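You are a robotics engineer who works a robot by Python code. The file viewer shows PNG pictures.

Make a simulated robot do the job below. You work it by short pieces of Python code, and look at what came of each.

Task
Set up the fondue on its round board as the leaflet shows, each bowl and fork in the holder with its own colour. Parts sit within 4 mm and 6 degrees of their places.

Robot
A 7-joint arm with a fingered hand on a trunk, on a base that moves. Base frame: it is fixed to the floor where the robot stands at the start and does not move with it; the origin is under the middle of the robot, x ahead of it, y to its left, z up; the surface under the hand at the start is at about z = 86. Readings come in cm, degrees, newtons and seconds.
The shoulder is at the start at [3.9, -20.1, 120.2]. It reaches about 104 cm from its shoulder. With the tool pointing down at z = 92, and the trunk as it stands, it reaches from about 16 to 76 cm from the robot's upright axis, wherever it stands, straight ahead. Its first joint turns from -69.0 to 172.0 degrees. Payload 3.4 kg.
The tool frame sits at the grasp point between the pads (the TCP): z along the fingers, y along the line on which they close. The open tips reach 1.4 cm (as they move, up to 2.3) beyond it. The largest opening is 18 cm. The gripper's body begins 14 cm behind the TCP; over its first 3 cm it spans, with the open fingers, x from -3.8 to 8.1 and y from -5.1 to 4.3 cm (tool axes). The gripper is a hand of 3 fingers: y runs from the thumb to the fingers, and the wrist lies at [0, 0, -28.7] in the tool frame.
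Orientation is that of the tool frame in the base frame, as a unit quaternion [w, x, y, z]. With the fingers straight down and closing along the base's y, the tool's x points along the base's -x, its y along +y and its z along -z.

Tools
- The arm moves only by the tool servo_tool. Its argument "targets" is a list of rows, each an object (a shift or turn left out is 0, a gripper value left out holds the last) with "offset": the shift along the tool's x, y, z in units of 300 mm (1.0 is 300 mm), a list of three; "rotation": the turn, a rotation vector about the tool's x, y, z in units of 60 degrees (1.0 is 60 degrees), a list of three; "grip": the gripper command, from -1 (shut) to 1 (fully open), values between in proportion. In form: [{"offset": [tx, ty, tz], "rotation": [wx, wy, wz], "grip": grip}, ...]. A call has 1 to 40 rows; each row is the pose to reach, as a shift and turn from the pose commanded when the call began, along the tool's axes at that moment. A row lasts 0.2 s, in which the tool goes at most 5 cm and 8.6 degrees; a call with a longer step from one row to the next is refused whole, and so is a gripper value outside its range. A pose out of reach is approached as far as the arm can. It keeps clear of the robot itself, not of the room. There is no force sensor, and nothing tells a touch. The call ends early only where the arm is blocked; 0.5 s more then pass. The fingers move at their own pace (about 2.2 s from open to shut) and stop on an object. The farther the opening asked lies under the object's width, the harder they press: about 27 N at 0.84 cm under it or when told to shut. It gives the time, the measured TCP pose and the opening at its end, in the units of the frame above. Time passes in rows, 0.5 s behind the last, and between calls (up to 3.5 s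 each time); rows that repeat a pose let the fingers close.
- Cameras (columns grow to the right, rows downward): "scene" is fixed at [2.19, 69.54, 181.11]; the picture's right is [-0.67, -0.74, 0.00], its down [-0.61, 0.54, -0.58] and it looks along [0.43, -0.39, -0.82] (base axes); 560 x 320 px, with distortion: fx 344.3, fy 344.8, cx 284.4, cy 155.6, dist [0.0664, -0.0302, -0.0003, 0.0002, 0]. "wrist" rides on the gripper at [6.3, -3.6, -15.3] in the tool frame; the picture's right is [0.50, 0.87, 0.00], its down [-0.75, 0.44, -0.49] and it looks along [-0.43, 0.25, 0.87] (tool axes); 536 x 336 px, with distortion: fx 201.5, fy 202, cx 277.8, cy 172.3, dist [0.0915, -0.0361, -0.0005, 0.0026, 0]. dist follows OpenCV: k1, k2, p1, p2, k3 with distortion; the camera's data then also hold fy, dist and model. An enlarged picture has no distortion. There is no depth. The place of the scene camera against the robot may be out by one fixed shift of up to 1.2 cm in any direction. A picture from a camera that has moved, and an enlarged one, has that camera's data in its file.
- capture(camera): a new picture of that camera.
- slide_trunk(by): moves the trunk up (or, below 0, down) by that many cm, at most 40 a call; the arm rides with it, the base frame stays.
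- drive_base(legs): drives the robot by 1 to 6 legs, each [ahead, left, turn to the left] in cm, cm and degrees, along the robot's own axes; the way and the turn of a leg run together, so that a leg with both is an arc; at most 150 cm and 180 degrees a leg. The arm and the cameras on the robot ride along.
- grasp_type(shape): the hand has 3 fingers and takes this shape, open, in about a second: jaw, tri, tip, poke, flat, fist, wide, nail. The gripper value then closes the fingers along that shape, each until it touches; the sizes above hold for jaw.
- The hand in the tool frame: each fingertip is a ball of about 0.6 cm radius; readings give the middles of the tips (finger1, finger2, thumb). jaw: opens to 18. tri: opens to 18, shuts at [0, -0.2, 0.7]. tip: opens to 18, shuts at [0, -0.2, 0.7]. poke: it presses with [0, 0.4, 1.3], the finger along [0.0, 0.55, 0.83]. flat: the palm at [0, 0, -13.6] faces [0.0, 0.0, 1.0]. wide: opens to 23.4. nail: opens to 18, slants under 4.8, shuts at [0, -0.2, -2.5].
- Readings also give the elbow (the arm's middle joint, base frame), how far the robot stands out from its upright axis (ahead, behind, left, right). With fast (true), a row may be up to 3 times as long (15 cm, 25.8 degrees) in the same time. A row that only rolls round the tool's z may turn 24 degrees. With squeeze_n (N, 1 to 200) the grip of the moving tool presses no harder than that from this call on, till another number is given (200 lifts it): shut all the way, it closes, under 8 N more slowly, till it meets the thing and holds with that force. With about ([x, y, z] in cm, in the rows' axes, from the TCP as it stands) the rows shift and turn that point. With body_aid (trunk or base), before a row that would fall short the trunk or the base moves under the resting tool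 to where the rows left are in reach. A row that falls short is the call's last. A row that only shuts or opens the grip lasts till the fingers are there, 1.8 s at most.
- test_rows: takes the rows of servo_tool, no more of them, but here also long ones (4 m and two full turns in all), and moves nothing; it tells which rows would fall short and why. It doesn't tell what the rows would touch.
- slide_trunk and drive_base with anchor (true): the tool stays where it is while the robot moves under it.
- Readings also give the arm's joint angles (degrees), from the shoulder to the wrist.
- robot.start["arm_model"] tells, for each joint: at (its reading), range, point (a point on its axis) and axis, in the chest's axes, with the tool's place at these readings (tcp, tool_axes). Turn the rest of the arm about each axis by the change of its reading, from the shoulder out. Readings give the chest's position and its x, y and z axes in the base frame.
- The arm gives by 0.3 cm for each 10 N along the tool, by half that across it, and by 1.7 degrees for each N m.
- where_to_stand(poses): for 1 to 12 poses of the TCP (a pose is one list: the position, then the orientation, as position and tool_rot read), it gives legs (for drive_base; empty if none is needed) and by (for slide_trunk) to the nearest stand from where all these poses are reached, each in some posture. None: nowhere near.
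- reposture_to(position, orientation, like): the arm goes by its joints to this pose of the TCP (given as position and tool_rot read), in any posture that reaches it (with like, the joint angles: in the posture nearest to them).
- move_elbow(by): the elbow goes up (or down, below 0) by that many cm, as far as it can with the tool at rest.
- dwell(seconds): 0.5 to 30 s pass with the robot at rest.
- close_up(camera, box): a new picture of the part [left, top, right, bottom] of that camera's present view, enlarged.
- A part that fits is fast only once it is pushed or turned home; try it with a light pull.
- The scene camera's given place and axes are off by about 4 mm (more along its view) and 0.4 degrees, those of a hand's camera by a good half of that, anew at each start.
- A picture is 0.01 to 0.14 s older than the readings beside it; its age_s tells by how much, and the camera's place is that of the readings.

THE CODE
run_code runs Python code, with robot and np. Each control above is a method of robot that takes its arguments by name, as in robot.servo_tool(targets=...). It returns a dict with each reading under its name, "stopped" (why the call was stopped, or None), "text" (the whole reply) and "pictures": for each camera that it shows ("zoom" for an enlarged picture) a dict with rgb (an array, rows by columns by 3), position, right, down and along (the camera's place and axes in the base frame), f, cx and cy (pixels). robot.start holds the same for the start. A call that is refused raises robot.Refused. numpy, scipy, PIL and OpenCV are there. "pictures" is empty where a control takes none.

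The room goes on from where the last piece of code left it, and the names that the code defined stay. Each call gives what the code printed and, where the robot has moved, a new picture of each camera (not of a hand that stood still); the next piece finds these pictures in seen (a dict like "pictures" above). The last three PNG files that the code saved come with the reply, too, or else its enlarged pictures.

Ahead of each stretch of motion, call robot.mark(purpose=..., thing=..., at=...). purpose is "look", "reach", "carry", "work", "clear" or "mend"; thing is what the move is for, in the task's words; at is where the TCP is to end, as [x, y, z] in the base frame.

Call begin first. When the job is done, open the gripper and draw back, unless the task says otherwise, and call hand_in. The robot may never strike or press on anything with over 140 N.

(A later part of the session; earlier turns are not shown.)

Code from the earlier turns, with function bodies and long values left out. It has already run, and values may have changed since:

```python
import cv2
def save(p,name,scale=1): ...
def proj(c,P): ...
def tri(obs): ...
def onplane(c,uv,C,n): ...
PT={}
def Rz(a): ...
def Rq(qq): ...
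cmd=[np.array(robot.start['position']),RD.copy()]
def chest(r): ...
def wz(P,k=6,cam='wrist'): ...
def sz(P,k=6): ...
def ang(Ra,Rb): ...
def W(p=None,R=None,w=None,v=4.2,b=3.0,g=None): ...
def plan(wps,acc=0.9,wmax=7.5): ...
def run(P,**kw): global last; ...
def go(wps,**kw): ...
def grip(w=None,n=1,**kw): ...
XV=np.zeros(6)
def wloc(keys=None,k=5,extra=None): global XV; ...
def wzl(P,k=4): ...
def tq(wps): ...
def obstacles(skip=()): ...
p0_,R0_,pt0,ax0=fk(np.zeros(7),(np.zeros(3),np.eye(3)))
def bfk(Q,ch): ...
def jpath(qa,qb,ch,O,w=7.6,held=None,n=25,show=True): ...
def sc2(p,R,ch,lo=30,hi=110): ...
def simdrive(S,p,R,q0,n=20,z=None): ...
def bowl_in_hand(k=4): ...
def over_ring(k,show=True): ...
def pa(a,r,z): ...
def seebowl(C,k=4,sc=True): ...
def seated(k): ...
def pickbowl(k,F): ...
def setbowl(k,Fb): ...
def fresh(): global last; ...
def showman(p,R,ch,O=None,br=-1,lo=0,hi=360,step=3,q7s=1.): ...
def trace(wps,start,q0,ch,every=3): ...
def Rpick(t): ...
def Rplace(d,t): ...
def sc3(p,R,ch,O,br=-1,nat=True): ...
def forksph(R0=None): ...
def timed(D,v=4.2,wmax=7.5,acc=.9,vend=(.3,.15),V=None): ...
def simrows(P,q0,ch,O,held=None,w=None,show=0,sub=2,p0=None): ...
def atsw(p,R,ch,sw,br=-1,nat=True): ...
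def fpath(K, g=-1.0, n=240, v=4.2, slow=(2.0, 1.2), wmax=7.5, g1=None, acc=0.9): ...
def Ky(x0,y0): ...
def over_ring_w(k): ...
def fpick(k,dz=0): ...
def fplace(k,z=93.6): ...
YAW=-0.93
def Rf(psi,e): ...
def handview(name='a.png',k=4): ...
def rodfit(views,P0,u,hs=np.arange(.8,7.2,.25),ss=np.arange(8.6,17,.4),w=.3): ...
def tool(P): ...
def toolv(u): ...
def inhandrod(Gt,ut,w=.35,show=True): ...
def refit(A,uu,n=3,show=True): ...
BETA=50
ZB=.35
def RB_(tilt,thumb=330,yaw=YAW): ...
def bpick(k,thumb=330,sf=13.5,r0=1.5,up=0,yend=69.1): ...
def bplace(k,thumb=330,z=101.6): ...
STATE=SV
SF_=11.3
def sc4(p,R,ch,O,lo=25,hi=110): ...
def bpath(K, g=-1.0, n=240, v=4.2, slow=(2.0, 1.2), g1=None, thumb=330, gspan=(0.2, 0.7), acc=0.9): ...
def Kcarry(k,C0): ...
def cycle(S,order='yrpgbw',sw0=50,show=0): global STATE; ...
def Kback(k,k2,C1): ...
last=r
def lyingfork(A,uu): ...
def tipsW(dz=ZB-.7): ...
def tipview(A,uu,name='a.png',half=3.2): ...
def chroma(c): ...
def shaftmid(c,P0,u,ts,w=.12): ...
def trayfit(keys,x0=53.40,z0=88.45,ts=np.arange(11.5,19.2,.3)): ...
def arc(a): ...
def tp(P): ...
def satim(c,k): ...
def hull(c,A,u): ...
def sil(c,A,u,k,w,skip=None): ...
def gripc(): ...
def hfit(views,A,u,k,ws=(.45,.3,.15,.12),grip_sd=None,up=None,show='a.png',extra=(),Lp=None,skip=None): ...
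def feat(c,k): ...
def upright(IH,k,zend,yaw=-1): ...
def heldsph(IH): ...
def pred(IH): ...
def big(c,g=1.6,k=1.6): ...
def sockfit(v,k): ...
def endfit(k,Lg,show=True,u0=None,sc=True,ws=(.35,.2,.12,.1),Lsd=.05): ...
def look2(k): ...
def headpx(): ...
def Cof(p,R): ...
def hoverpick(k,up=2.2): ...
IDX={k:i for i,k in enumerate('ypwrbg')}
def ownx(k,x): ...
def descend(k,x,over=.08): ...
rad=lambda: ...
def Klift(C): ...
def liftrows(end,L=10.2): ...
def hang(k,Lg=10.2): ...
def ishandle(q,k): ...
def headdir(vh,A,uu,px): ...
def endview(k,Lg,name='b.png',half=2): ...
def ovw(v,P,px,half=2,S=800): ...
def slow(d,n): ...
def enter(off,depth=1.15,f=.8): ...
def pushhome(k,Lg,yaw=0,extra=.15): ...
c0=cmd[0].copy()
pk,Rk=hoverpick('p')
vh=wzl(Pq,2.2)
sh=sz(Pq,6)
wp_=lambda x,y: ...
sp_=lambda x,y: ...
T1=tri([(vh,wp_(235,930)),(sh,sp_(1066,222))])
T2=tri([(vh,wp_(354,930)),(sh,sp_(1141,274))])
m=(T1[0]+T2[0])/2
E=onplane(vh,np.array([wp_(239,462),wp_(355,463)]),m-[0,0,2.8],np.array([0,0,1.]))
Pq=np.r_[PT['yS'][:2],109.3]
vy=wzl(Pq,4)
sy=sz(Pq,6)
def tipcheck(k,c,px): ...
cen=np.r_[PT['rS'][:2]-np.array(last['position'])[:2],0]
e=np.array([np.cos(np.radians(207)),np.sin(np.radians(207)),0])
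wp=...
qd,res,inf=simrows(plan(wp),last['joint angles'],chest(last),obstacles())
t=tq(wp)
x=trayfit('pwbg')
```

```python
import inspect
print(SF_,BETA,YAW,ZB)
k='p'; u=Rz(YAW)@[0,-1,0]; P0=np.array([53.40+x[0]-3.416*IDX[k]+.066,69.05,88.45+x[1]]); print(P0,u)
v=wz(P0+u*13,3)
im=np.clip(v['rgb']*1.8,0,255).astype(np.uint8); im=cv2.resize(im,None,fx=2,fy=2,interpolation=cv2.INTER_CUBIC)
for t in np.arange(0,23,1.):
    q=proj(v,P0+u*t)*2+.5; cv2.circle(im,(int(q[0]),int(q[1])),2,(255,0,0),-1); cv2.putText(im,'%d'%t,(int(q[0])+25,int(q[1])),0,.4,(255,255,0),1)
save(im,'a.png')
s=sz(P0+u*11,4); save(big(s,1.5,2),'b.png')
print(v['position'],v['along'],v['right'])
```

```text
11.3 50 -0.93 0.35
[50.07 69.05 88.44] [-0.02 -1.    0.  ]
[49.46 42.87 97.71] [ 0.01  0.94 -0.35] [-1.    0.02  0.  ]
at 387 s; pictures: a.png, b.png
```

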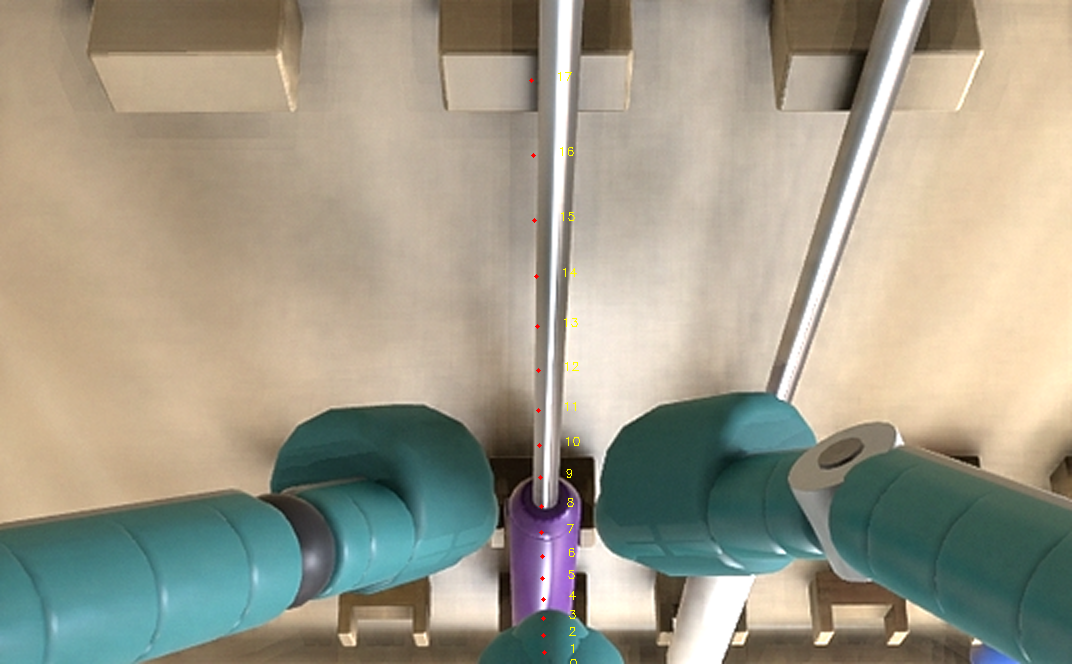

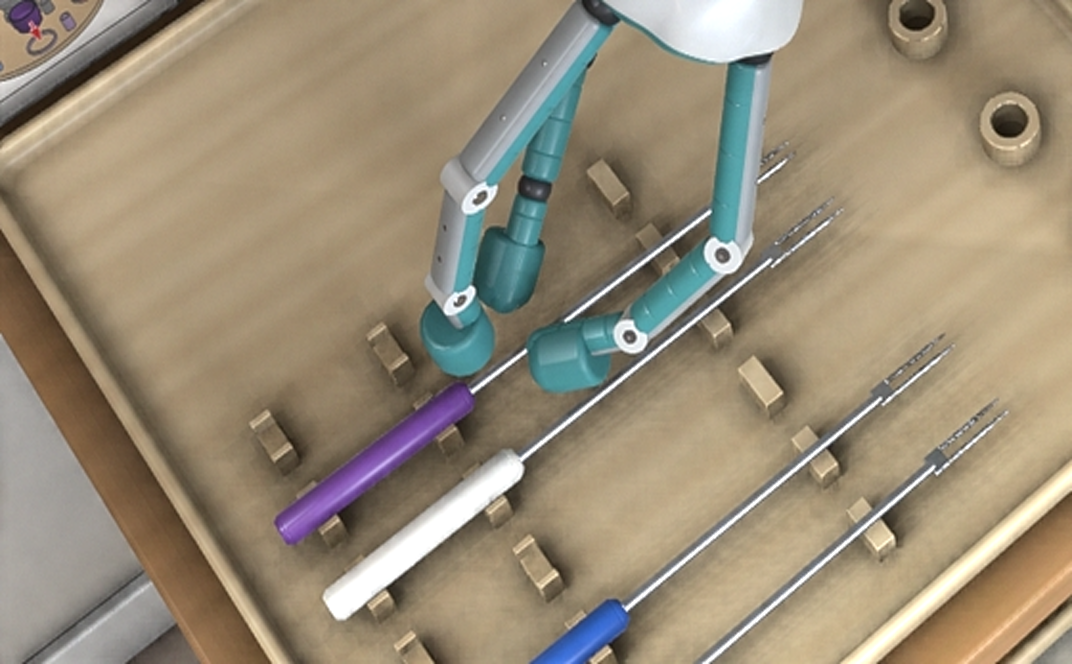

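```python
px=np.array([[546,490],[548,445],[551,370],[554,276],[556,220],[558,140],[561,10]])/2-.25
X=onplane(v,px,P0,np.array([0,0,1.])); print(X); c=np.polyfit(X[:,1],X[:,0],1); print(np.degrees(c[0]),np.polyval(c,69.05))
p=np.array(last['position']); R=Rq(last['tool_rot']); C=Cof(p,R); print('C',C,'shaft x there',np.polyval(c,C[1]),'gripc',gripc(), tipsW())
print(ownx('p',x))
```

```text
[[49.84 60.48 88.44]
 [49.78 59.04 88.44]
 [49.7  57.04 88.44]
 [49.62 55.04 88.44]
 [49.59 54.05 88.44]
 [49.55 52.83 88.44]
 [49.5  51.24 88.44]]
2.136103758491623 50.152391264100324
C [49.76 58.81 90.27] shaft x there 49.770460766777646 gripc [49.75 58.78 90.25] [array([48.36, 58.33, 89.78]), array([49.69, 60.  , 91.18]), array([51.08, 58.18, 89.77])]
(array([51.1 , 69.05, 88.44]), array([-0.08, -1.  ,  0.  ]))
at 387 s; pictures: 1426_zoom.png
```

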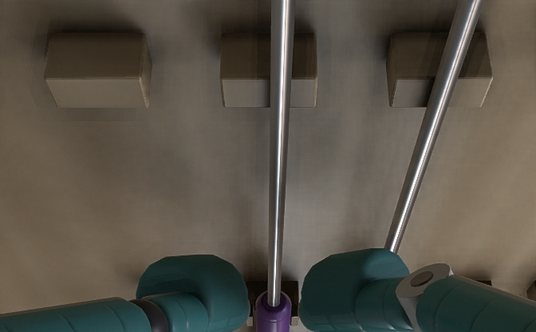

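```python
def linefrom(v,px,z=88.44):
    X=onplane(v,np.array(px,float)/2-.25,np.array([0,0,z]),np.array([0,0,1.])); c=np.polyfit(X[:,1],X[:,0],1); u=np.array([-c[0],-1,0]); u/=np.linalg.norm(u)
    return np.array([np.polyval(c,69.05),69.05,z]),u
def descend2(P0,u,over=.08):
    p=np.array(last['position']); R=Rq(last['tool_rot']); C=Cof(p,R); r=last['opening']/2+.6
    xr=(P0+u*(P0[1]-C[1]))[0]; dz=(P0[2]-.7-over)-(C[2]-.5*r*np.cos(np.radians(BETA))); print('yaw %.2f'%np.degrees(u[0]),'shift',round(xr-C[0],2),'dz',round(dz,2))
    assert abs(xr-C[0])<.6 and -2.8<dz<-1.5
    c0=cmd[0].copy(); go([W(c0+[xr-C[0],0,-.8],v=.9,b=.3),W(c0+[xr-C[0],0,dz],v=.9)])
P0,u=linefrom(v,[[546,490],[548,445],[551,370],[554,276],[556,220],[558,140],[561,10]])
robot.mark(purpose='reach',thing='purple fork',at=[49.8,58.6,88.4])
descend2(P0,u); tipview(P0,u)
```

```text
yaw -2.13 shift 0.01 dz -2.15
t 387.6 stop None p [49.71 58.42 88.64] open 1.62 q [ 50   8 -72  69  71 -49 -95] elbow [ 26.  13. 119.] base [-8.92, 31.46, 7.0]
   err [0.04 0.27 0.09] rot err [0.11 0.1  0.05] swivel 57 trunk 0.5
   f1 station 10.96 side -1.35 height -0.33 dist 1.39
   f2 station 9.22 side -0.17 height 0.84 dist 0.85
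   th station 10.99 side 1.28 height -0.57 dist 1.41
at 388 s; pictures: scene, wrist, a.png
```

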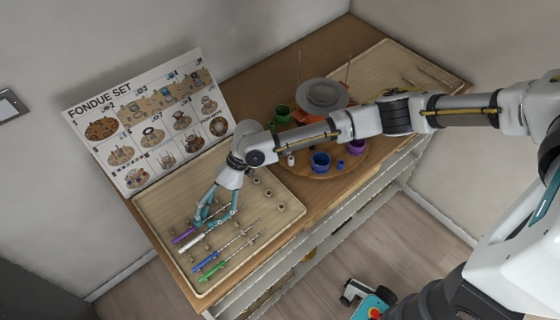

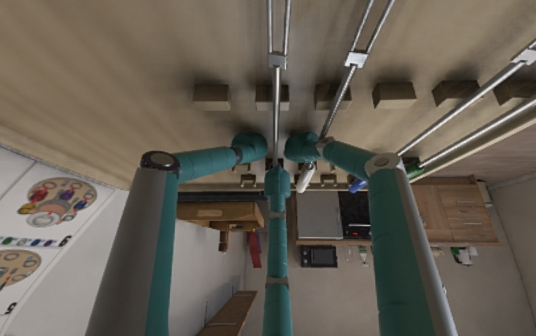

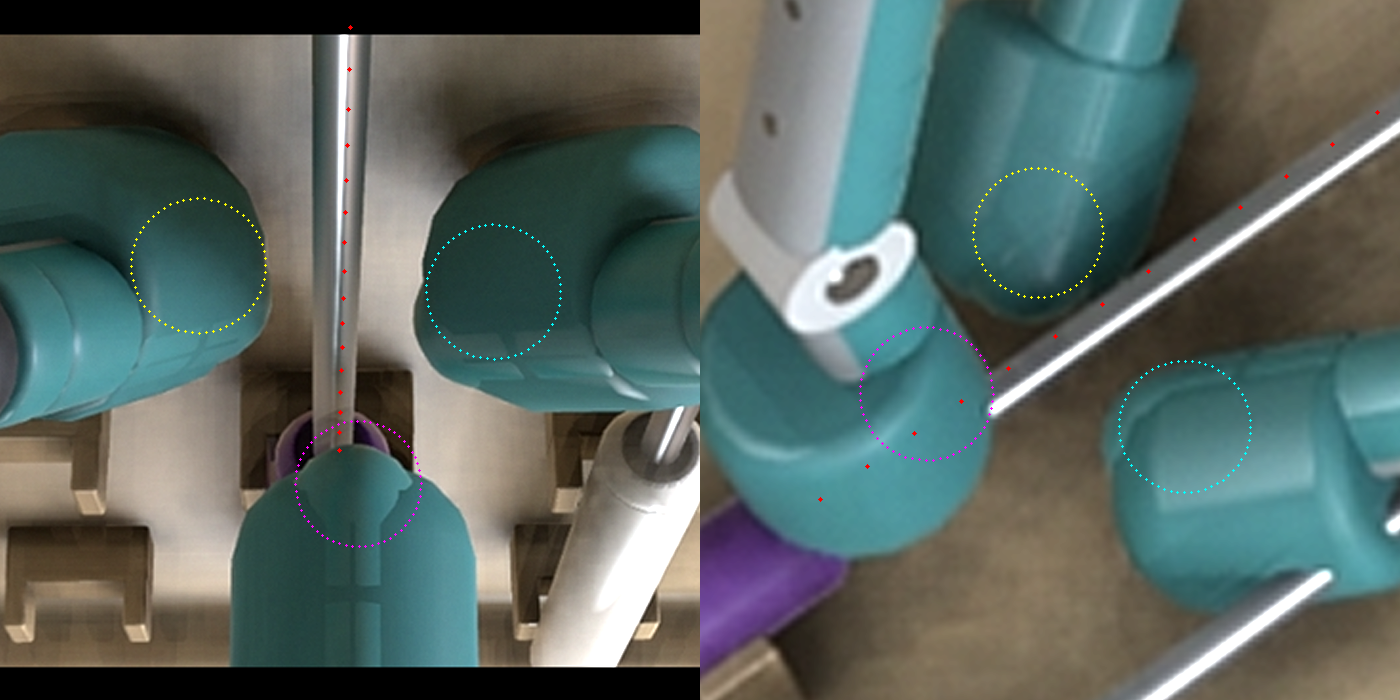

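```python
r=grip(squeeze_n=3); print(rad()); tipview(P0,u)
```

```text
t 388.8 stop None p [49.71 58.42 88.59] open 0.36 q [ 50   8 -72  69  71 -49 -95] elbow [ 26.  13. 119.] base [-8.92, 31.46, 7.0]
   err [0.04 0.27 0.04] rot err [0.26 0.06 0.03] swivel 56 trunk 0.5
   tips [[0.47, 0.33, 0.69], [-0.96, 0.56, 0.83], [-0.06, -0.89, 0.84]]
[0.57, 1.11, 0.89]
   f1 station 10.62 side -0.57 height -0.27 dist 0.63
   f2 station 9.48 side -0.08 height 0.50 dist 0.51
   th station 10.61 side 0.75 height -0.48 dist 0.89
at 389 s; pictures: scene, wrist, a.png
```

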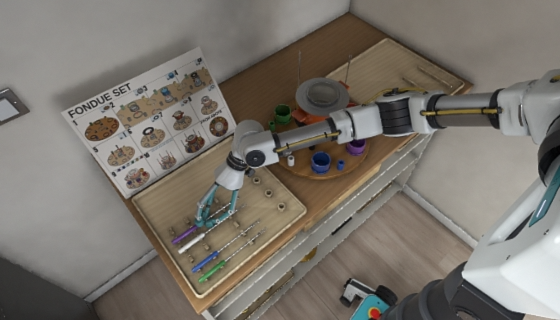

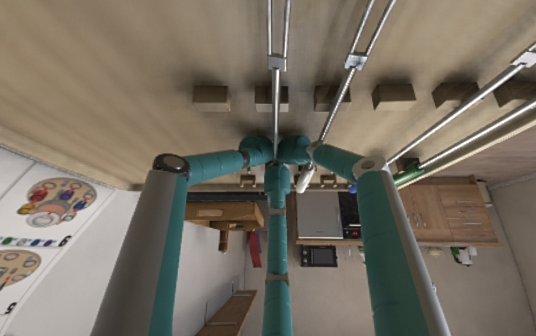

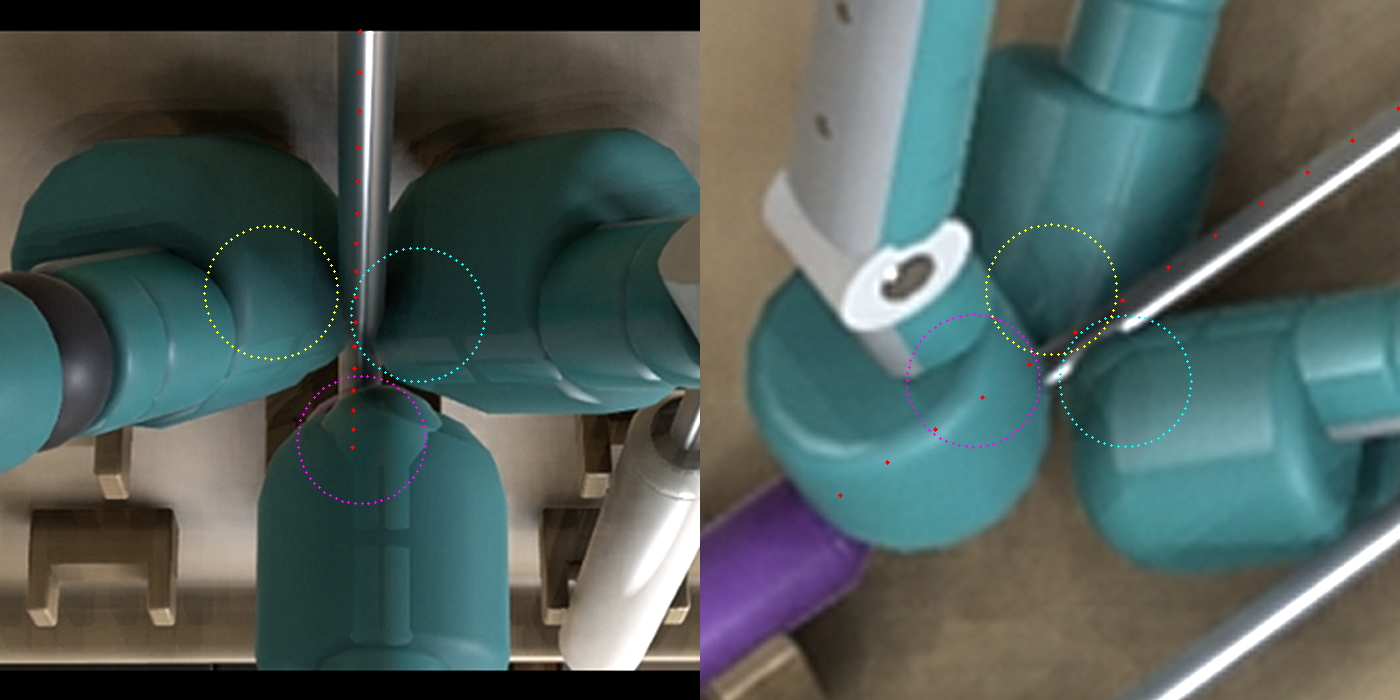

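```python
P=liftrows([40,46,103.8]); STATE['fork']['p']='hand'; print(tp(P))
_=simrows(P,last['joint angles'],chest(last),obstacles(),None,.3,show=5)
```

```text
every row is in reach
    0 [50. 58. 89.] z [ 0.   0.6 -0.8] x [-0.5 -0.7 -0.6] [ 50   8 -72  69  71 -49 -95] sw 57 E [ 26.  13. 119.] trayL/pad -0.3, wfork/pad -0.1 
    5 [50. 60. 95.] z [ 0.   0.6 -0.8] x [-0.5 -0.7 -0.6] [ 53   9 -72  74  70 -53 -89] sw 57 E [ 27.  13. 121.] wfork/pad 3.7, trayL/pad 5.3 
    10 [ 47.  58. 101.] z [ 0.   0.4 -0.9] x [-0.5 -0.8 -0.3] [ 63   6 -76  82  67 -74 -72] sw 62 E [ 30.  15. 127.] wfork/pad 10.8, bfork/pad 12.1 
    15 [ 40.  46. 104.] z [ 0.   0.1 -1. ] x [-0.5 -0.9 -0. ] [ 67  14 -80 102  69 -95 -58] sw 69 E [ 31.   9. 129.] bfork/pad 13.7, gfork/pad 13.9 
    16 [ 40.  46. 104.] z [ 0.  0. -1.] x [-0.5 -0.9 -0. ] [ 67  15 -80 103  69 -96 -57] sw 69 E [ 31.   9. 129.] bfork/pad 13.8, gfork/pad 13.9 
17 rows; trayL/pad@0 -0.3, wfork/pad@0 -0.1, table/pad@0 0.3, bfork/mid@0 5.5, gfork/prox@0 8.5, pot/fore@0 11.4 | fails 0 margin 19 body 17 maxstep 7 q [ 67  15 -80 103  69 -96 -57] sw 69
at 389 s; pictures: scene, wrist
```

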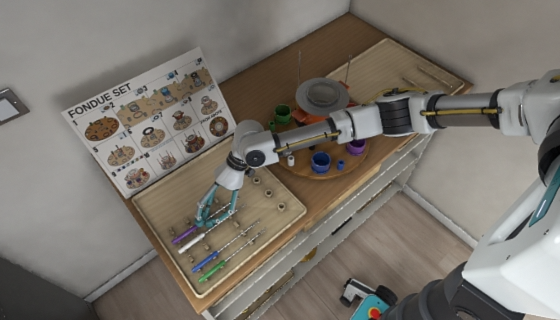

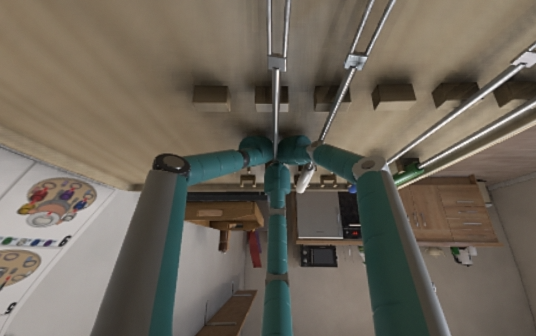

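```python
robot.mark(purpose='carry',thing='purple fork',at=[40,46,103.8])
run(P); print(rad()); A,uu,vh=hang('p')
```

```text
t 392.6 stop None p [ 39.77  46.22 103.95] open 0.42 q [ 68  15 -81 104  70 -95 -56] elbow [ 32.   9. 129.] base [-8.92, 31.45, 7.0]
   err [-0.23  0.24 -0.2 ] rot err [ 0.28 -0.23  0.  ] swivel 70 trunk 0.5
[0.55, 0.82, 0.52]
end [39.8  45.95 93.96] tilt deg [-0.23  2.71] pts [47, 74] med 0.013 grip at 9.66 off [-0.03 -0.01  0.  ]
tool [ 0.66 -0.37  9.97] [-0.08  0.05 -1.  ]
at 393 s; pictures: scene, wrist, a.png, b.png
```

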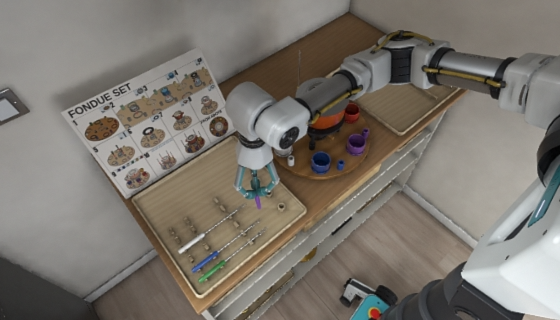

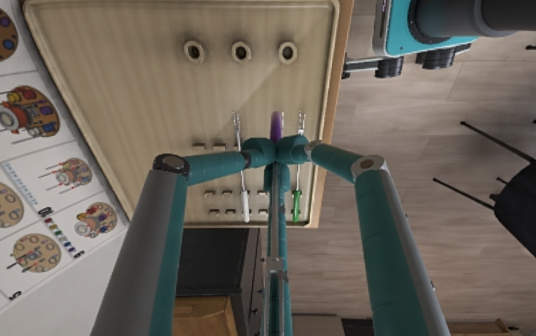

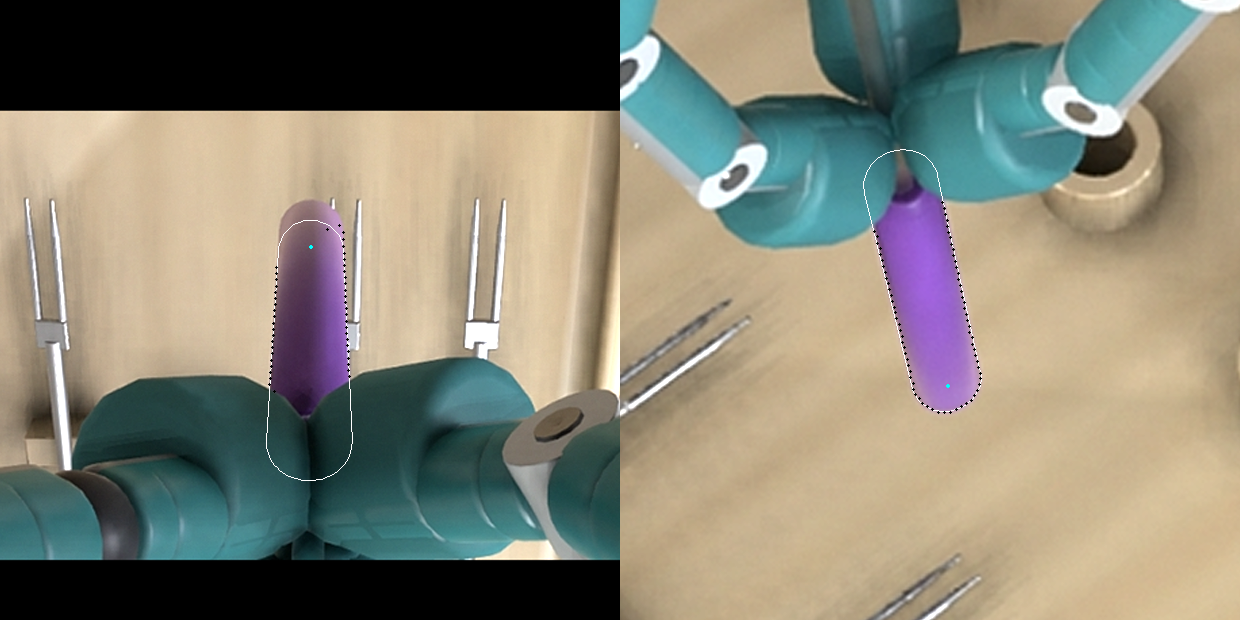

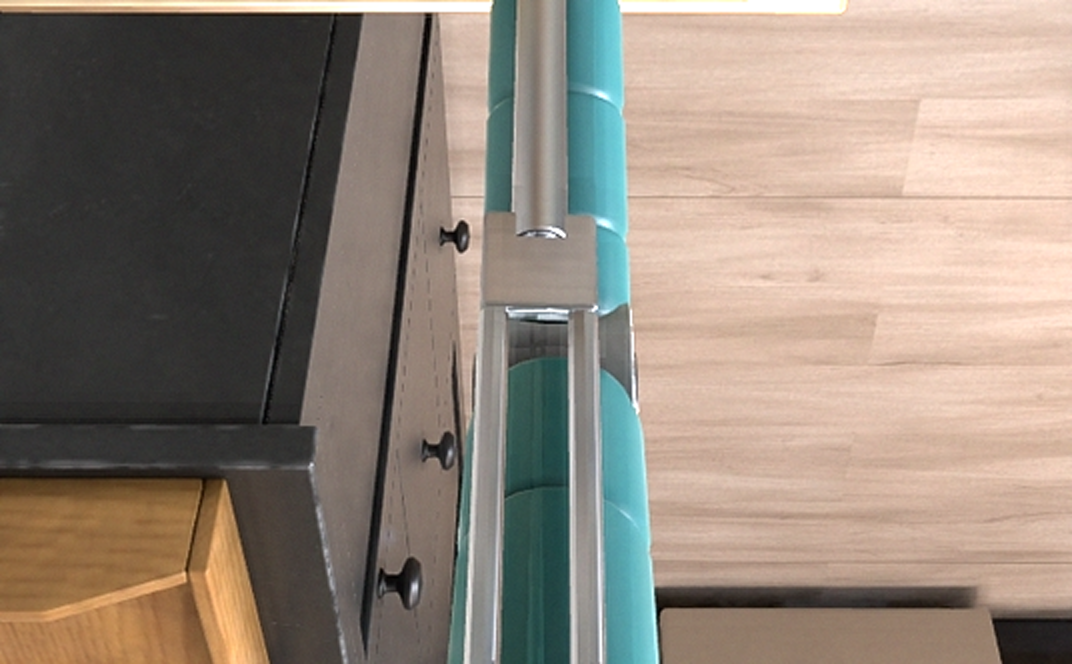

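```python
Gc=gripc(); v=wz(A+uu*3,5); s=sz(A+uu*5,6)
A0=A+[0,-.4,-.5]; u0=(Gc-A0)/np.linalg.norm(Gc-A0)
A,uu=hfit([v,s],A0,u0,'p',ws=(.3,.2,.15,.12),grip_sd=.3); print(tool(A),toolv(uu))
```

```text
end [39.79 45.95 93.95] tilt deg [-0.17  2.71] pts [46, 74] med 0.013 grip at 9.67 off [-0.03 -0.01  0.  ]
[ 0.66 -0.37  9.98] [-0.08  0.05 -1.  ]
at 393 s; pictures: a.png
```

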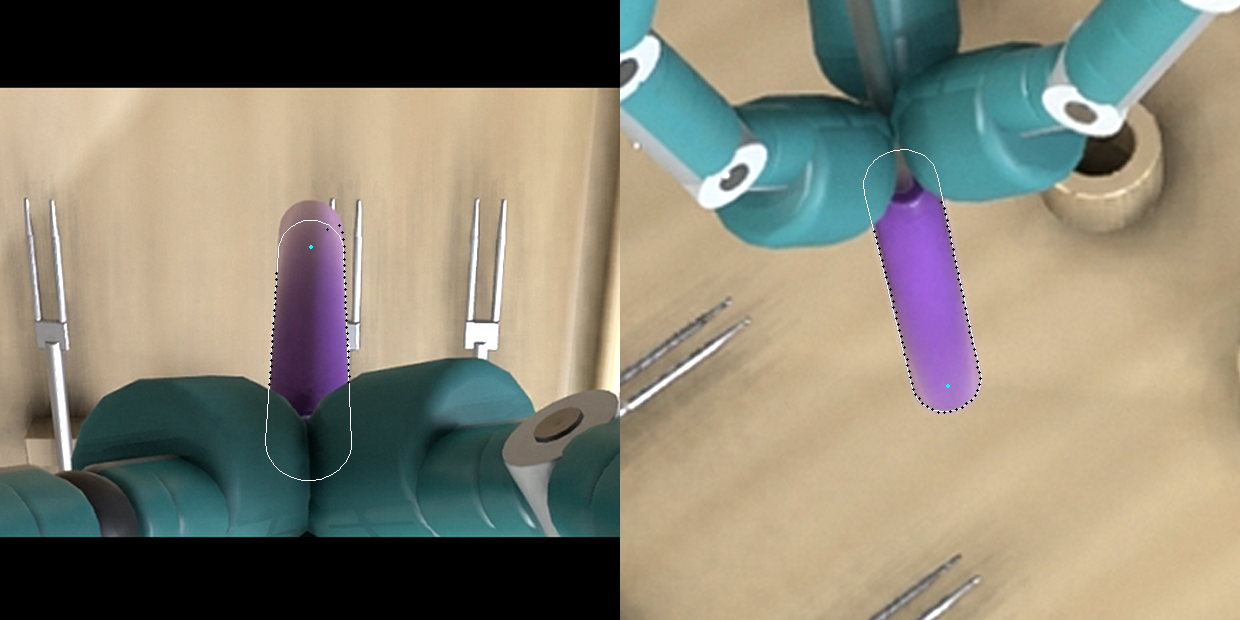

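```python
ish0=ishandle
def ishandle(ci,k):
    if k=='p': return ci[2]>0.97*ci[1] and ci[0]>1.08*ci[1]
    return ish0(ci,k)
A,uu=hfit([v,s],A0,u0,'p',ws=(.45,.3,.2,.15,.12),grip_sd=.3); print(tool(A),toolv(uu))
```

```text
end [39.8  45.93 93.91] tilt deg [-0.3   2.86] pts [53, 74] med 0.011 grip at 9.70 off [-0.02 -0.02  0.  ]
[ 0.67 -0.38 10.01] [-0.08  0.05 -1.  ]
at 393 s; pictures: a.png
```

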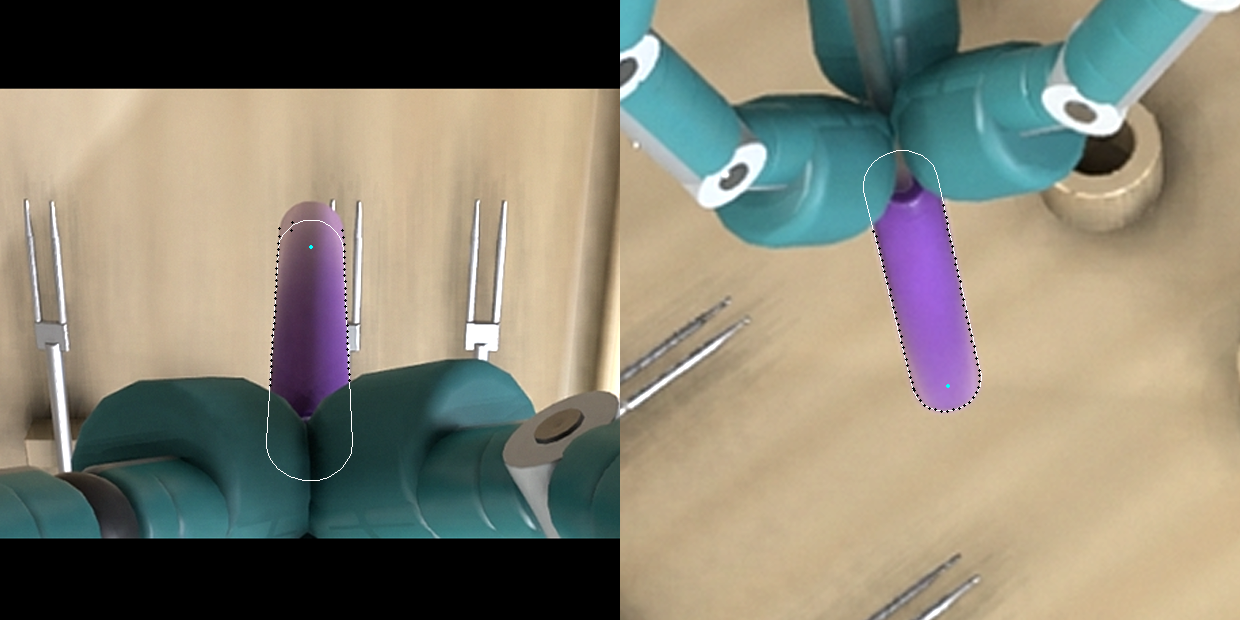

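```python
def wfit(v,vh,k,px,A0,Lg,th=.14):
    Gc=gripc(); u0=(Gc-A0)/np.linalg.norm(Gc-A0); A=Gc-u0*Lg; u=u0
    for it in range(2):
        A,u=hfit([v],A,u,k,ws=(.25,.15,.12),grip_sd=.05,Lp=(Lg,.02),show='a.png' if it else None)
        n=vh['position']-A; n-=u*(n@u); n/=np.linalg.norm(n)
        E=onplane(vh,np.array(px,float)/2,A+n*th,n); s_=(E.mean(0)-A)@u; e=E[0]-E[1]; side=E.mean(0)-A-u*s_-n*th
        print('  head edge at s=%.2f width %.2f side %.2f'%(s_,np.linalg.norm(e),side@np.cross(n,u))); Lg+=20-s_; A=Gc-u*Lg
    print('Lg %.2f'%Lg,tool(A),toolv(u)); return A,u,Lg
A,uu,Lg=wfit(v,vh,'p',[[482,305],[598,309]],A+[0,-.3,-.4],10.2)
```

```text
end [39.8  45.72 93.43] tilt deg [-0.28  3.85] pts [65] med 0.006 grip at 10.20 off [-0.01 -0.01  0.  ]
  head edge at s=20.09 width 0.76 side -0.00
end [39.79 45.69 93.52] tilt deg [-0.27  4.03] pts [64] med 0.007 grip at 10.11 off [-0.01 -0.01  0.  ]
  head edge at s=19.98 width 0.76 side -0.00
Lg 10.13 [ 0.91 -0.5  10.41] [-0.1   0.06 -0.99]
at 393 s; pictures: a.png
```

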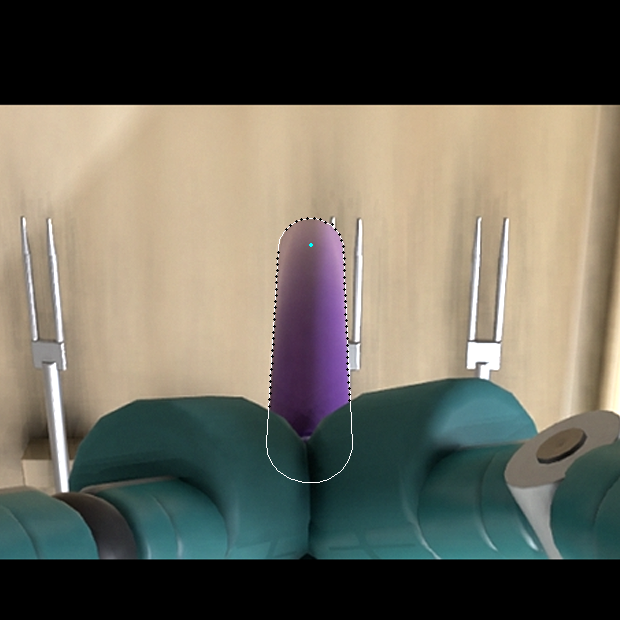

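```python
e=headdir(vh,A,uu,[[482,305],[598,309]]); IH=dict(A=tool(A),u=toolv(uu),e=toolv(e))
ph,Rh=upright(IH,'p',92.0,yaw=-1); print(ph,Rh[:,2],ang(Rh,cmd[1]))
wp=[W([34.5,22,105.2],Rh,v=4.2,b=6),W([35,5,105.2],Rh,v=4.2,b=4),W(ph+[0,0,2.2],Rh,v=3,b=1.0),W(ph,Rh,v=1.2)]
_=simrows(plan(wp),last['joint angles'],chest(last),obstacles(),heldsph(IH),.3,show=3); print(tq(wp))
```

```text
head width 0.76 prongs -5.4 centre-axis [ 0.01 -0.13  0.01]
[ 39.3    0.56 102.46] [-0.01  0.12 -0.99] 6.199991919648123
Traceback (most recent call last):
  File "code226", line 4, in <module>
    _=simrows(plan(wp),last['joint angles'],chest(last),obstacles(),heldsph(IH),.3,show=3); print(tq(wp))
  File "code152", line 22, in simrows
    K=bfk(qd,ch); body=min(body,bbody(K,ch)[0])
                                ~~~~~^^^^^^
  File "code118", line 15, in bbody
    P,r=barm(K); L=(P-ch[0])@ch[1]; d=np.hypot(L[...,0],L[...,1])-np.where(L[...,2]>-25,15,10)-r; return d[:,3:].min(1)
        ~~~~^^^
  File "code118", line 10, in barm
    return np.stack([a for a,r in L],1),np.array([r for a,r in L])
           ~~~~~~~~^^^^^^^^^^^^^^^^^^^^
ValueError: all input arrays must have the same shape
at 393 s; pictures: none, as the robot has not moved
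```

```python
def _fix():
    zz=-ax0[2]/np.linalg.norm(ax0[2]); yy=-ax0[0]; yy=yy-zz*(yy@zz); yy/=np.linalg.norm(yy); return np.array([np.cross(yy,zz),yy,zz]).T
A0=_fix(); K=bfk(last['joint angles'],chest(last)); print(K['p'],last['position'],K['E'],last['elbow'])
_=simrows(plan(wp),last['joint angles'],chest(last),obstacles(),heldsph(IH),.3,show=3); print(tq(wp))
```

```text
[[ 39.48  46.5  104.3 ]] [39.77, 46.22, 103.95] [[ 31.65   9.36 129.34]] [31.59, 9.35, 129.07]
    0 [ 40.  45. 104.] z [ 0.  0. -1.] x [-0.5 -0.9 -0. ] [ 68  16 -81 105  70 -95 -57] sw 70 E [ 32.   8. 129.] bfork/held 5.2, gfork/held 6.0 
    3 [ 38.  38. 104.] z [-0.   0.1 -1. ] x [-0.5 -0.9 -0.1] [ 66  28 -80 116  71 -94 -58] sw 72 E [ 30.   1. 129.] trayL/held 6.8, table/held 7.5 
    6 [ 36.  27. 105.] z [-0.   0.1 -1. ] x [-0.5 -0.9 -0.1] [ 63  47 -77 130  72 -91 -65] sw 76 E [ 24. -11. 131.] bbowl/held 5.5, board/held 7.3 
    9 [ 35.  17. 105.] z [-0.   0.1 -1. ] x [-0.4 -0.9 -0.1] [ 60  63 -74 135  75 -85 -77] sw 82 E [ 17. -19. 134.] bS/held 3.5, bbowl/held 4.4 
    12 [ 35.   7. 105.] z [-0.   0.1 -1. ] x [-0.4 -0.9 -0.1] [ 59  76 -73 134  80 -80 -90] sw 89 E [ 11. -23. 138.] pbowl/held 2.6, pot/mid 5.5 
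    15 [ 38.   2. 105.] z [-0.   0.1 -1. ] x [-0.4 -0.9 -0.1] [  59   79  -72  125   83  -78 -101] sw 91 E [ 10. -24. 139.] pbowl/held 3.0, pS/held 3.0 
    18 [ 39.   1. 102.] z [-0.   0.1 -1. ] x [-0.4 -0.9 -0.1] [  58   78  -73  122   81  -76 -104] sw 92 E [ 10. -24. 138.] pS/held 0.7, pbowl/held 2.7 
19 rows; pS/held@18 0.7, pbowl/held@14 2.5, bS/held@9 3.5, board/held@18 3.7, bbowl/held@8 3.7, pot/mid@10 4.5 | fails 0 margin 9 body 17 maxstep 7 q [  58   78  -73  122   81  -76 -104] sw 92
every row is in reach
at 393 s; pictures: scene, wrist
```

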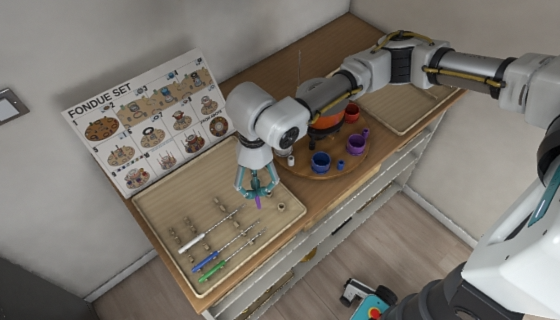

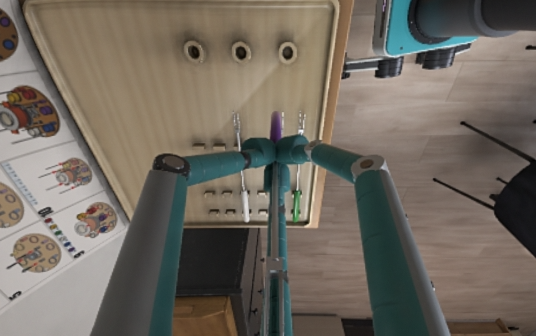

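```python
robot.mark(purpose='carry',thing='purple fork',at=[39.3,0.6,98.6])
go(wp); print(rad()); v,s,Sc,Ai=endview('p',Lg)
```

```text
t 397.0 stop None p [ 39.22   0.65 102.46] open 0.26 q [  56   77  -71  123   80  -77 -102] elbow [ 10. -24. 138.] base [-8.92, 31.46, 7.0]
   err [-0.08  0.09  0.  ] rot err [ 0.09 -0.33  0.24] swivel 91 trunk 0.5
[0.48, 0.82, 0.74]
wloc ['pS', 'bS'] shift(base) [ 0.07 -0.05 -0.02] turn [-0.02  0.01  0.01] res 0.002
socket outer [-0.03  0.04 -0.06] 76 0.033  inner [-0.    0.01  0.  ] 83 0.020
height over the rim 0.69
at 397 s; pictures: scene, wrist, b.png
```

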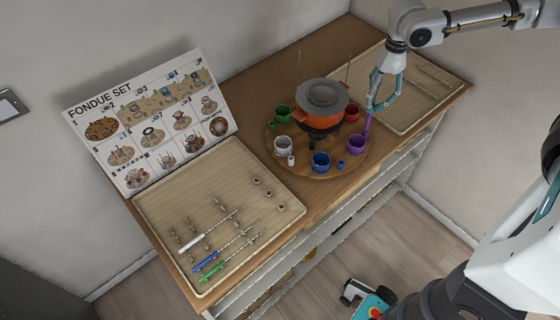

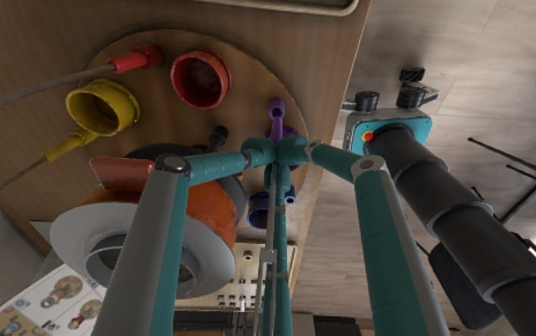

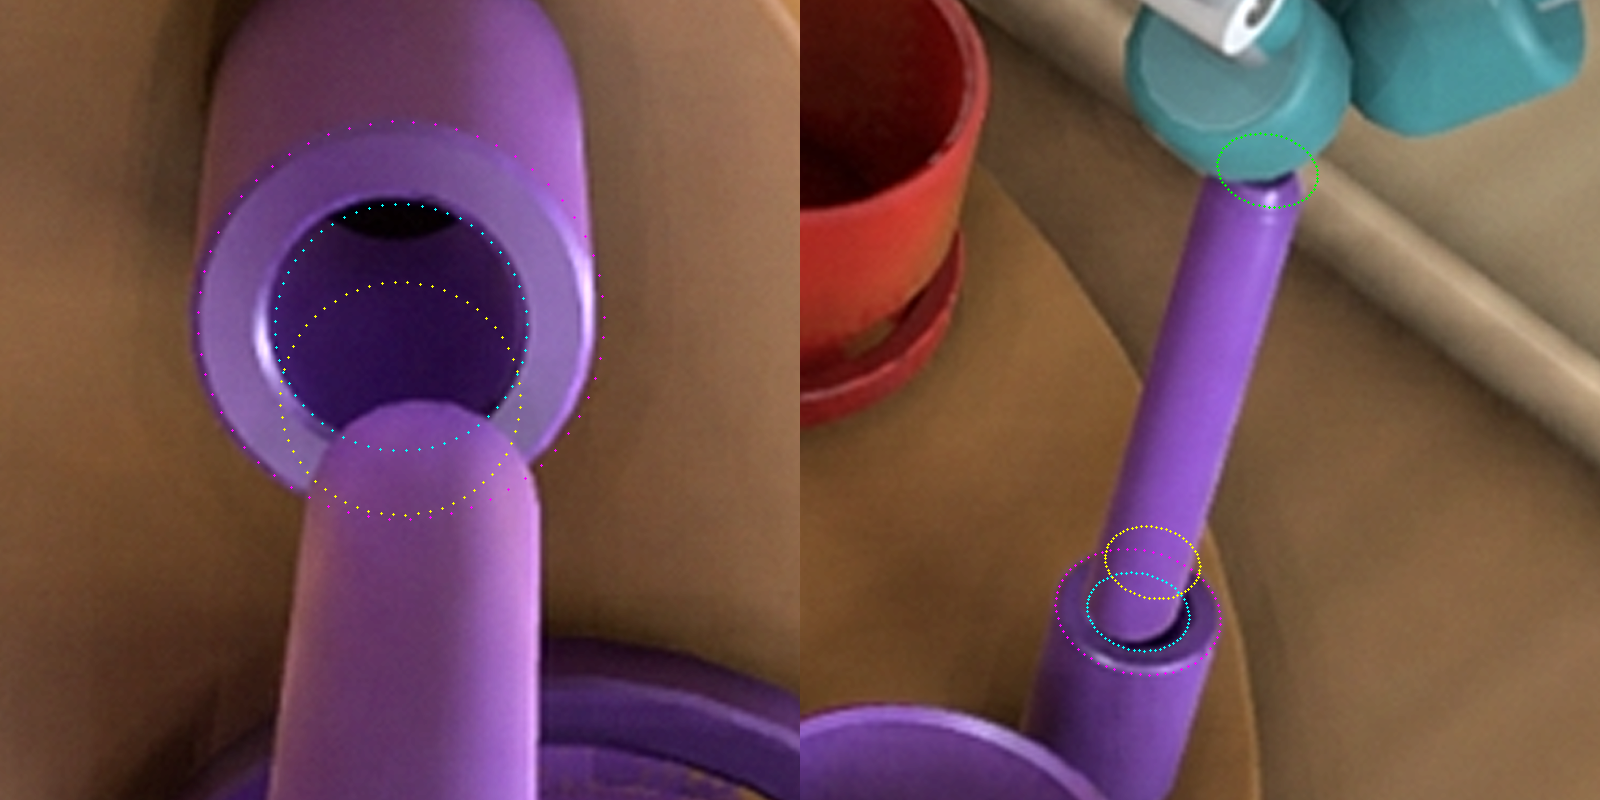

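```python
off=ovw(v,Ai+[0,0,.3],[422,518]); print(off)
Gc=gripc(); Ae=Ai+off-XV[:3]@v['R0']; ue=(Gc-Ae)/np.linalg.norm(Gc-Ae); print(ue)
vh=wz(Ae+ue*19.8,3.5); save(cv2.resize(np.clip(vh['rgb']*2.,0,255).astype(np.uint8),None,fx=2,fy=2,interpolation=cv2.INTER_CUBIC),'b.png')
```

```text
[-0.15  0.61  0.  ]
[ 0.04 -0.06  1.  ]
at 397 s; pictures: b.png
```

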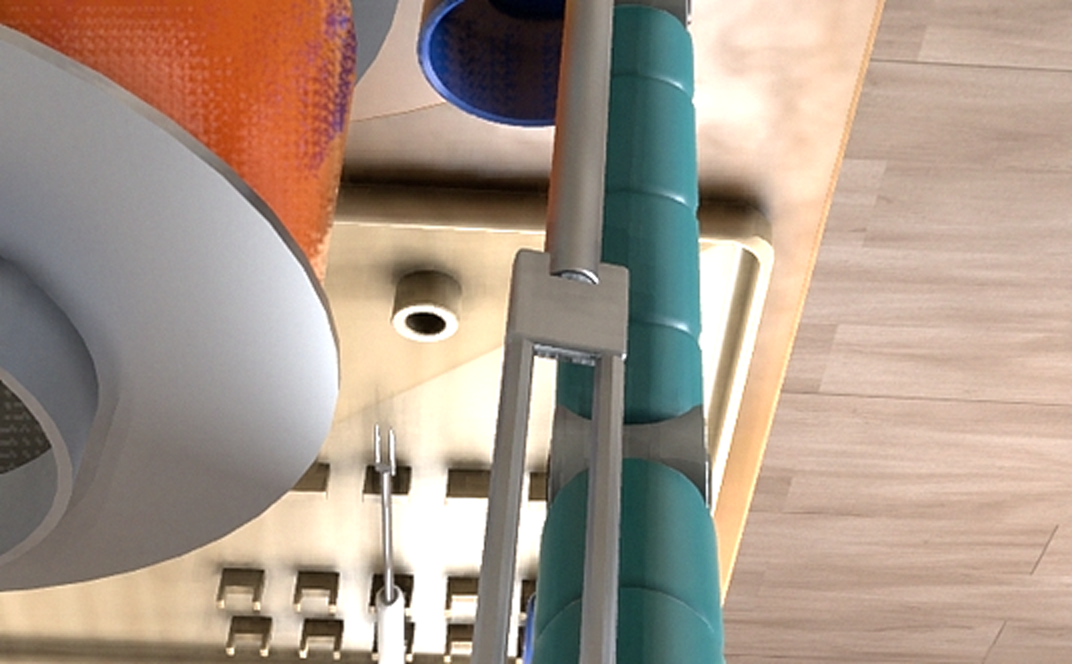

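```python
v2=wz(Ae+ue*3,5)
hp=[[508,338],[627,358]]
A,uu,Lg=wfit(v2,vh,'p',hp,Ae,10.13); e=headdir(vh,A,uu,hp); print(A,uu)
```

```text
end [38.97  1.47 92.03] tilt deg [ 2.04 -3.59] pts [56] med 0.012 grip at 10.13 off [ 0.05  0.   -0.  ]
  head edge at s=19.93 width 0.77 side 0.16
end [38.96  1.5  91.96] tilt deg [ 2.04 -3.72] pts [57] med 0.013 grip at 10.20 off [ 0.05  0.   -0.  ]
  head edge at s=20.02 width 0.77 side 0.17
Lg 10.19 [ 0.44 -0.03 10.52] [-0.06 -0.   -1.  ]
head width 0.77 prongs -9.3 centre-axis [-0.22 -0.14 -0.  ]
[39.01  1.5  91.97] [ 0.04 -0.06  1.  ]
at 397 s; pictures: a.png
```

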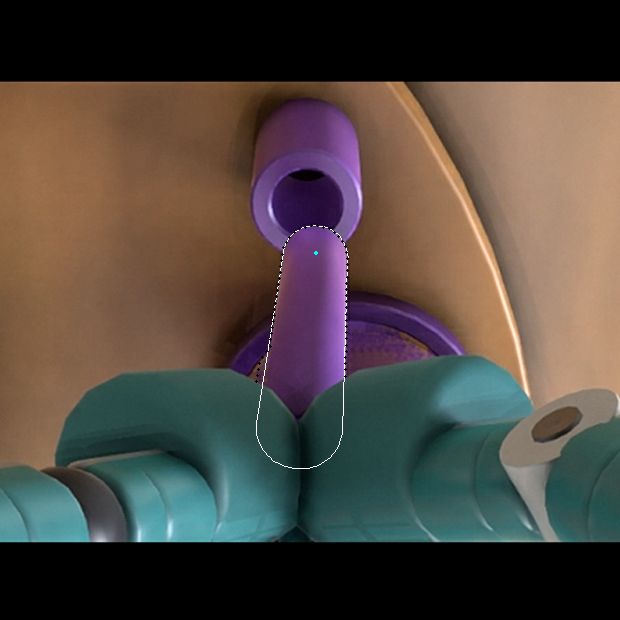

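```python
IH=dict(A=tool(A),u=toolv(uu),e=toolv(e))
def slowr(d,yaw,n,piv):
    c0=cmd[0].copy(); R0=cmd[1].copy(); rel_=np.array(last['position'])-piv; t=np.arange(1,n+1)/n; t=3*t*t-2*t**3
    return run([(c0+np.array(d)*a+(Rz(yaw*a)@rel_-rel_),Rz(yaw*a)@R0,-1.) for a in t])
slowr([-off[0],-off[1],-.38],8,4,A); print(rad()); v,s,Sc,Ai=endview('p',Lg)
```

```text
t 398.2 stop None p [ 39.55  -0.07 102.  ] open 0.26 q [  56   77  -71  121   81  -77 -112] elbow [ 10. -24. 137.] base [-8.92, 31.46, 7.0]
   err [-0.01 -0.06 -0.08] rot err [ 0.39 -0.08  0.22] swivel 91 trunk 0.5
[0.48, 0.82, 0.74]
wloc [] shift(base) [0. 0. 0.] turn [0. 0. 0.] res 0.000
socket outer [ 0.05  0.18 -0.06] 70 0.040  inner [0.09 0.09 0.  ] 67 0.032
height over the rim 0.19
at 398 s; pictures: scene, wrist, b.png
```

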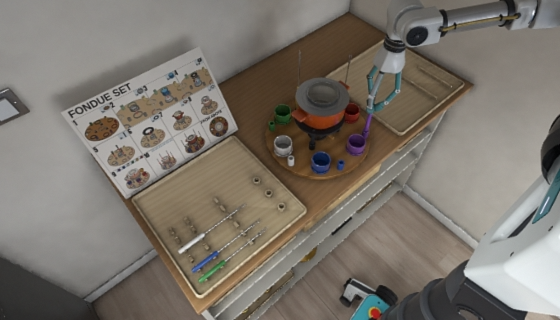

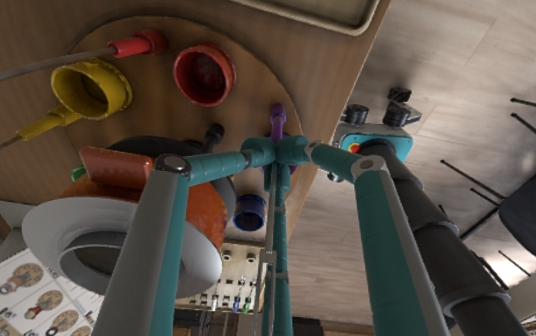

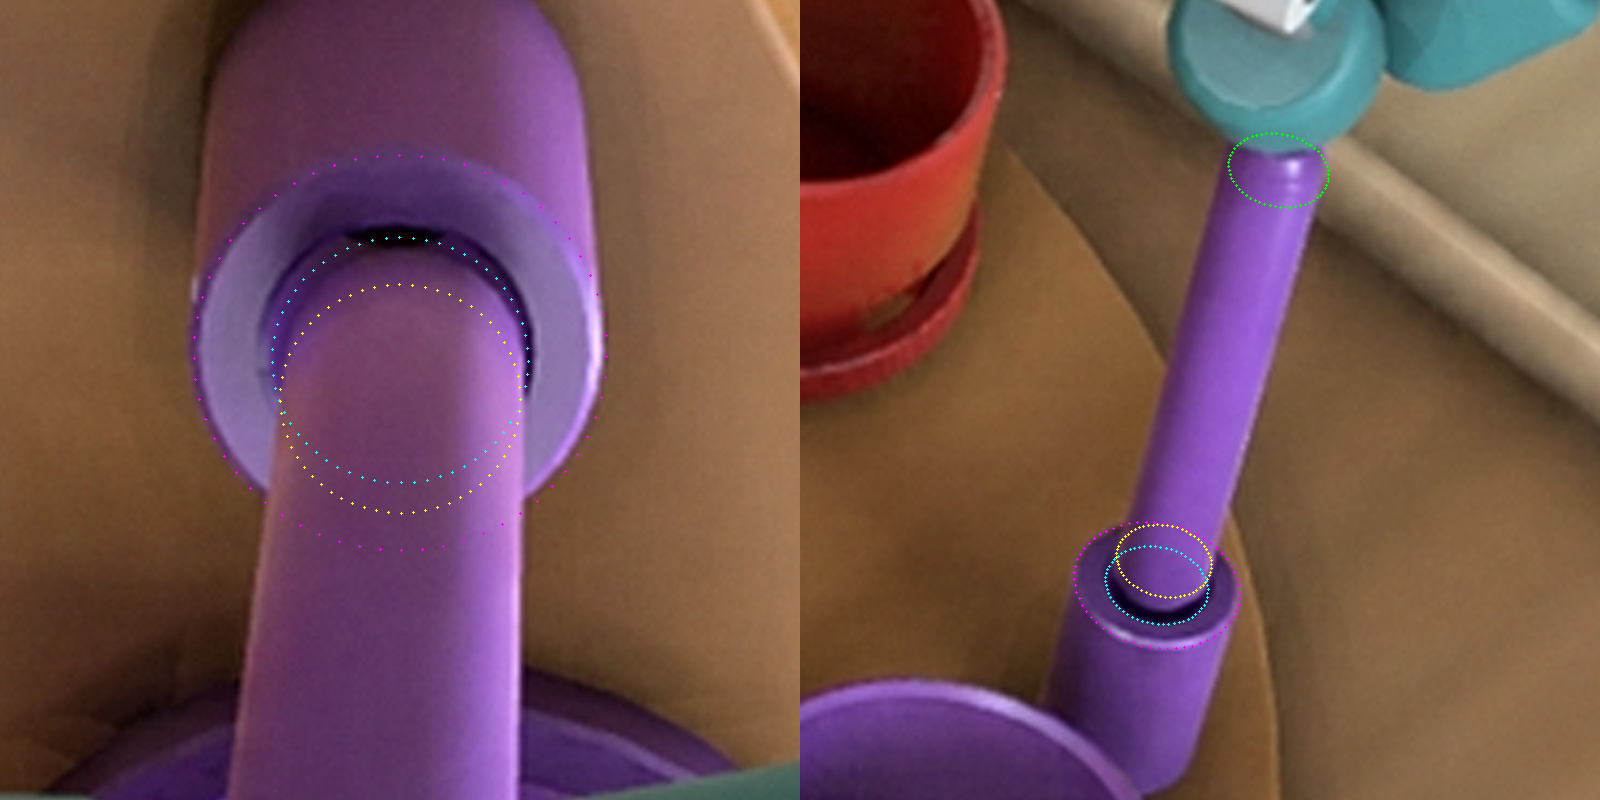

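```python
off=ovw(v,Ai+[0,0,.3],[402,365]); print(off); enter(off); print(rad()); look2('p')
```

```text
[ 0.03 -0.18  0.  ]
t 399.6 stop None p [ 39.56   0.09 100.8 ] open 0.26 q [  55   76  -72  120   80  -76 -112] elbow [ 11. -24. 137.] base [-8.92, 31.46, 7.0]
   err [ 0.02 -0.04 -0.13] rot err [ 0.23 -0.06  0.22] swivel 92 trunk 0.5
[0.48, 0.82, 0.74]
at 400 s; pictures: scene, wrist, a.png
```

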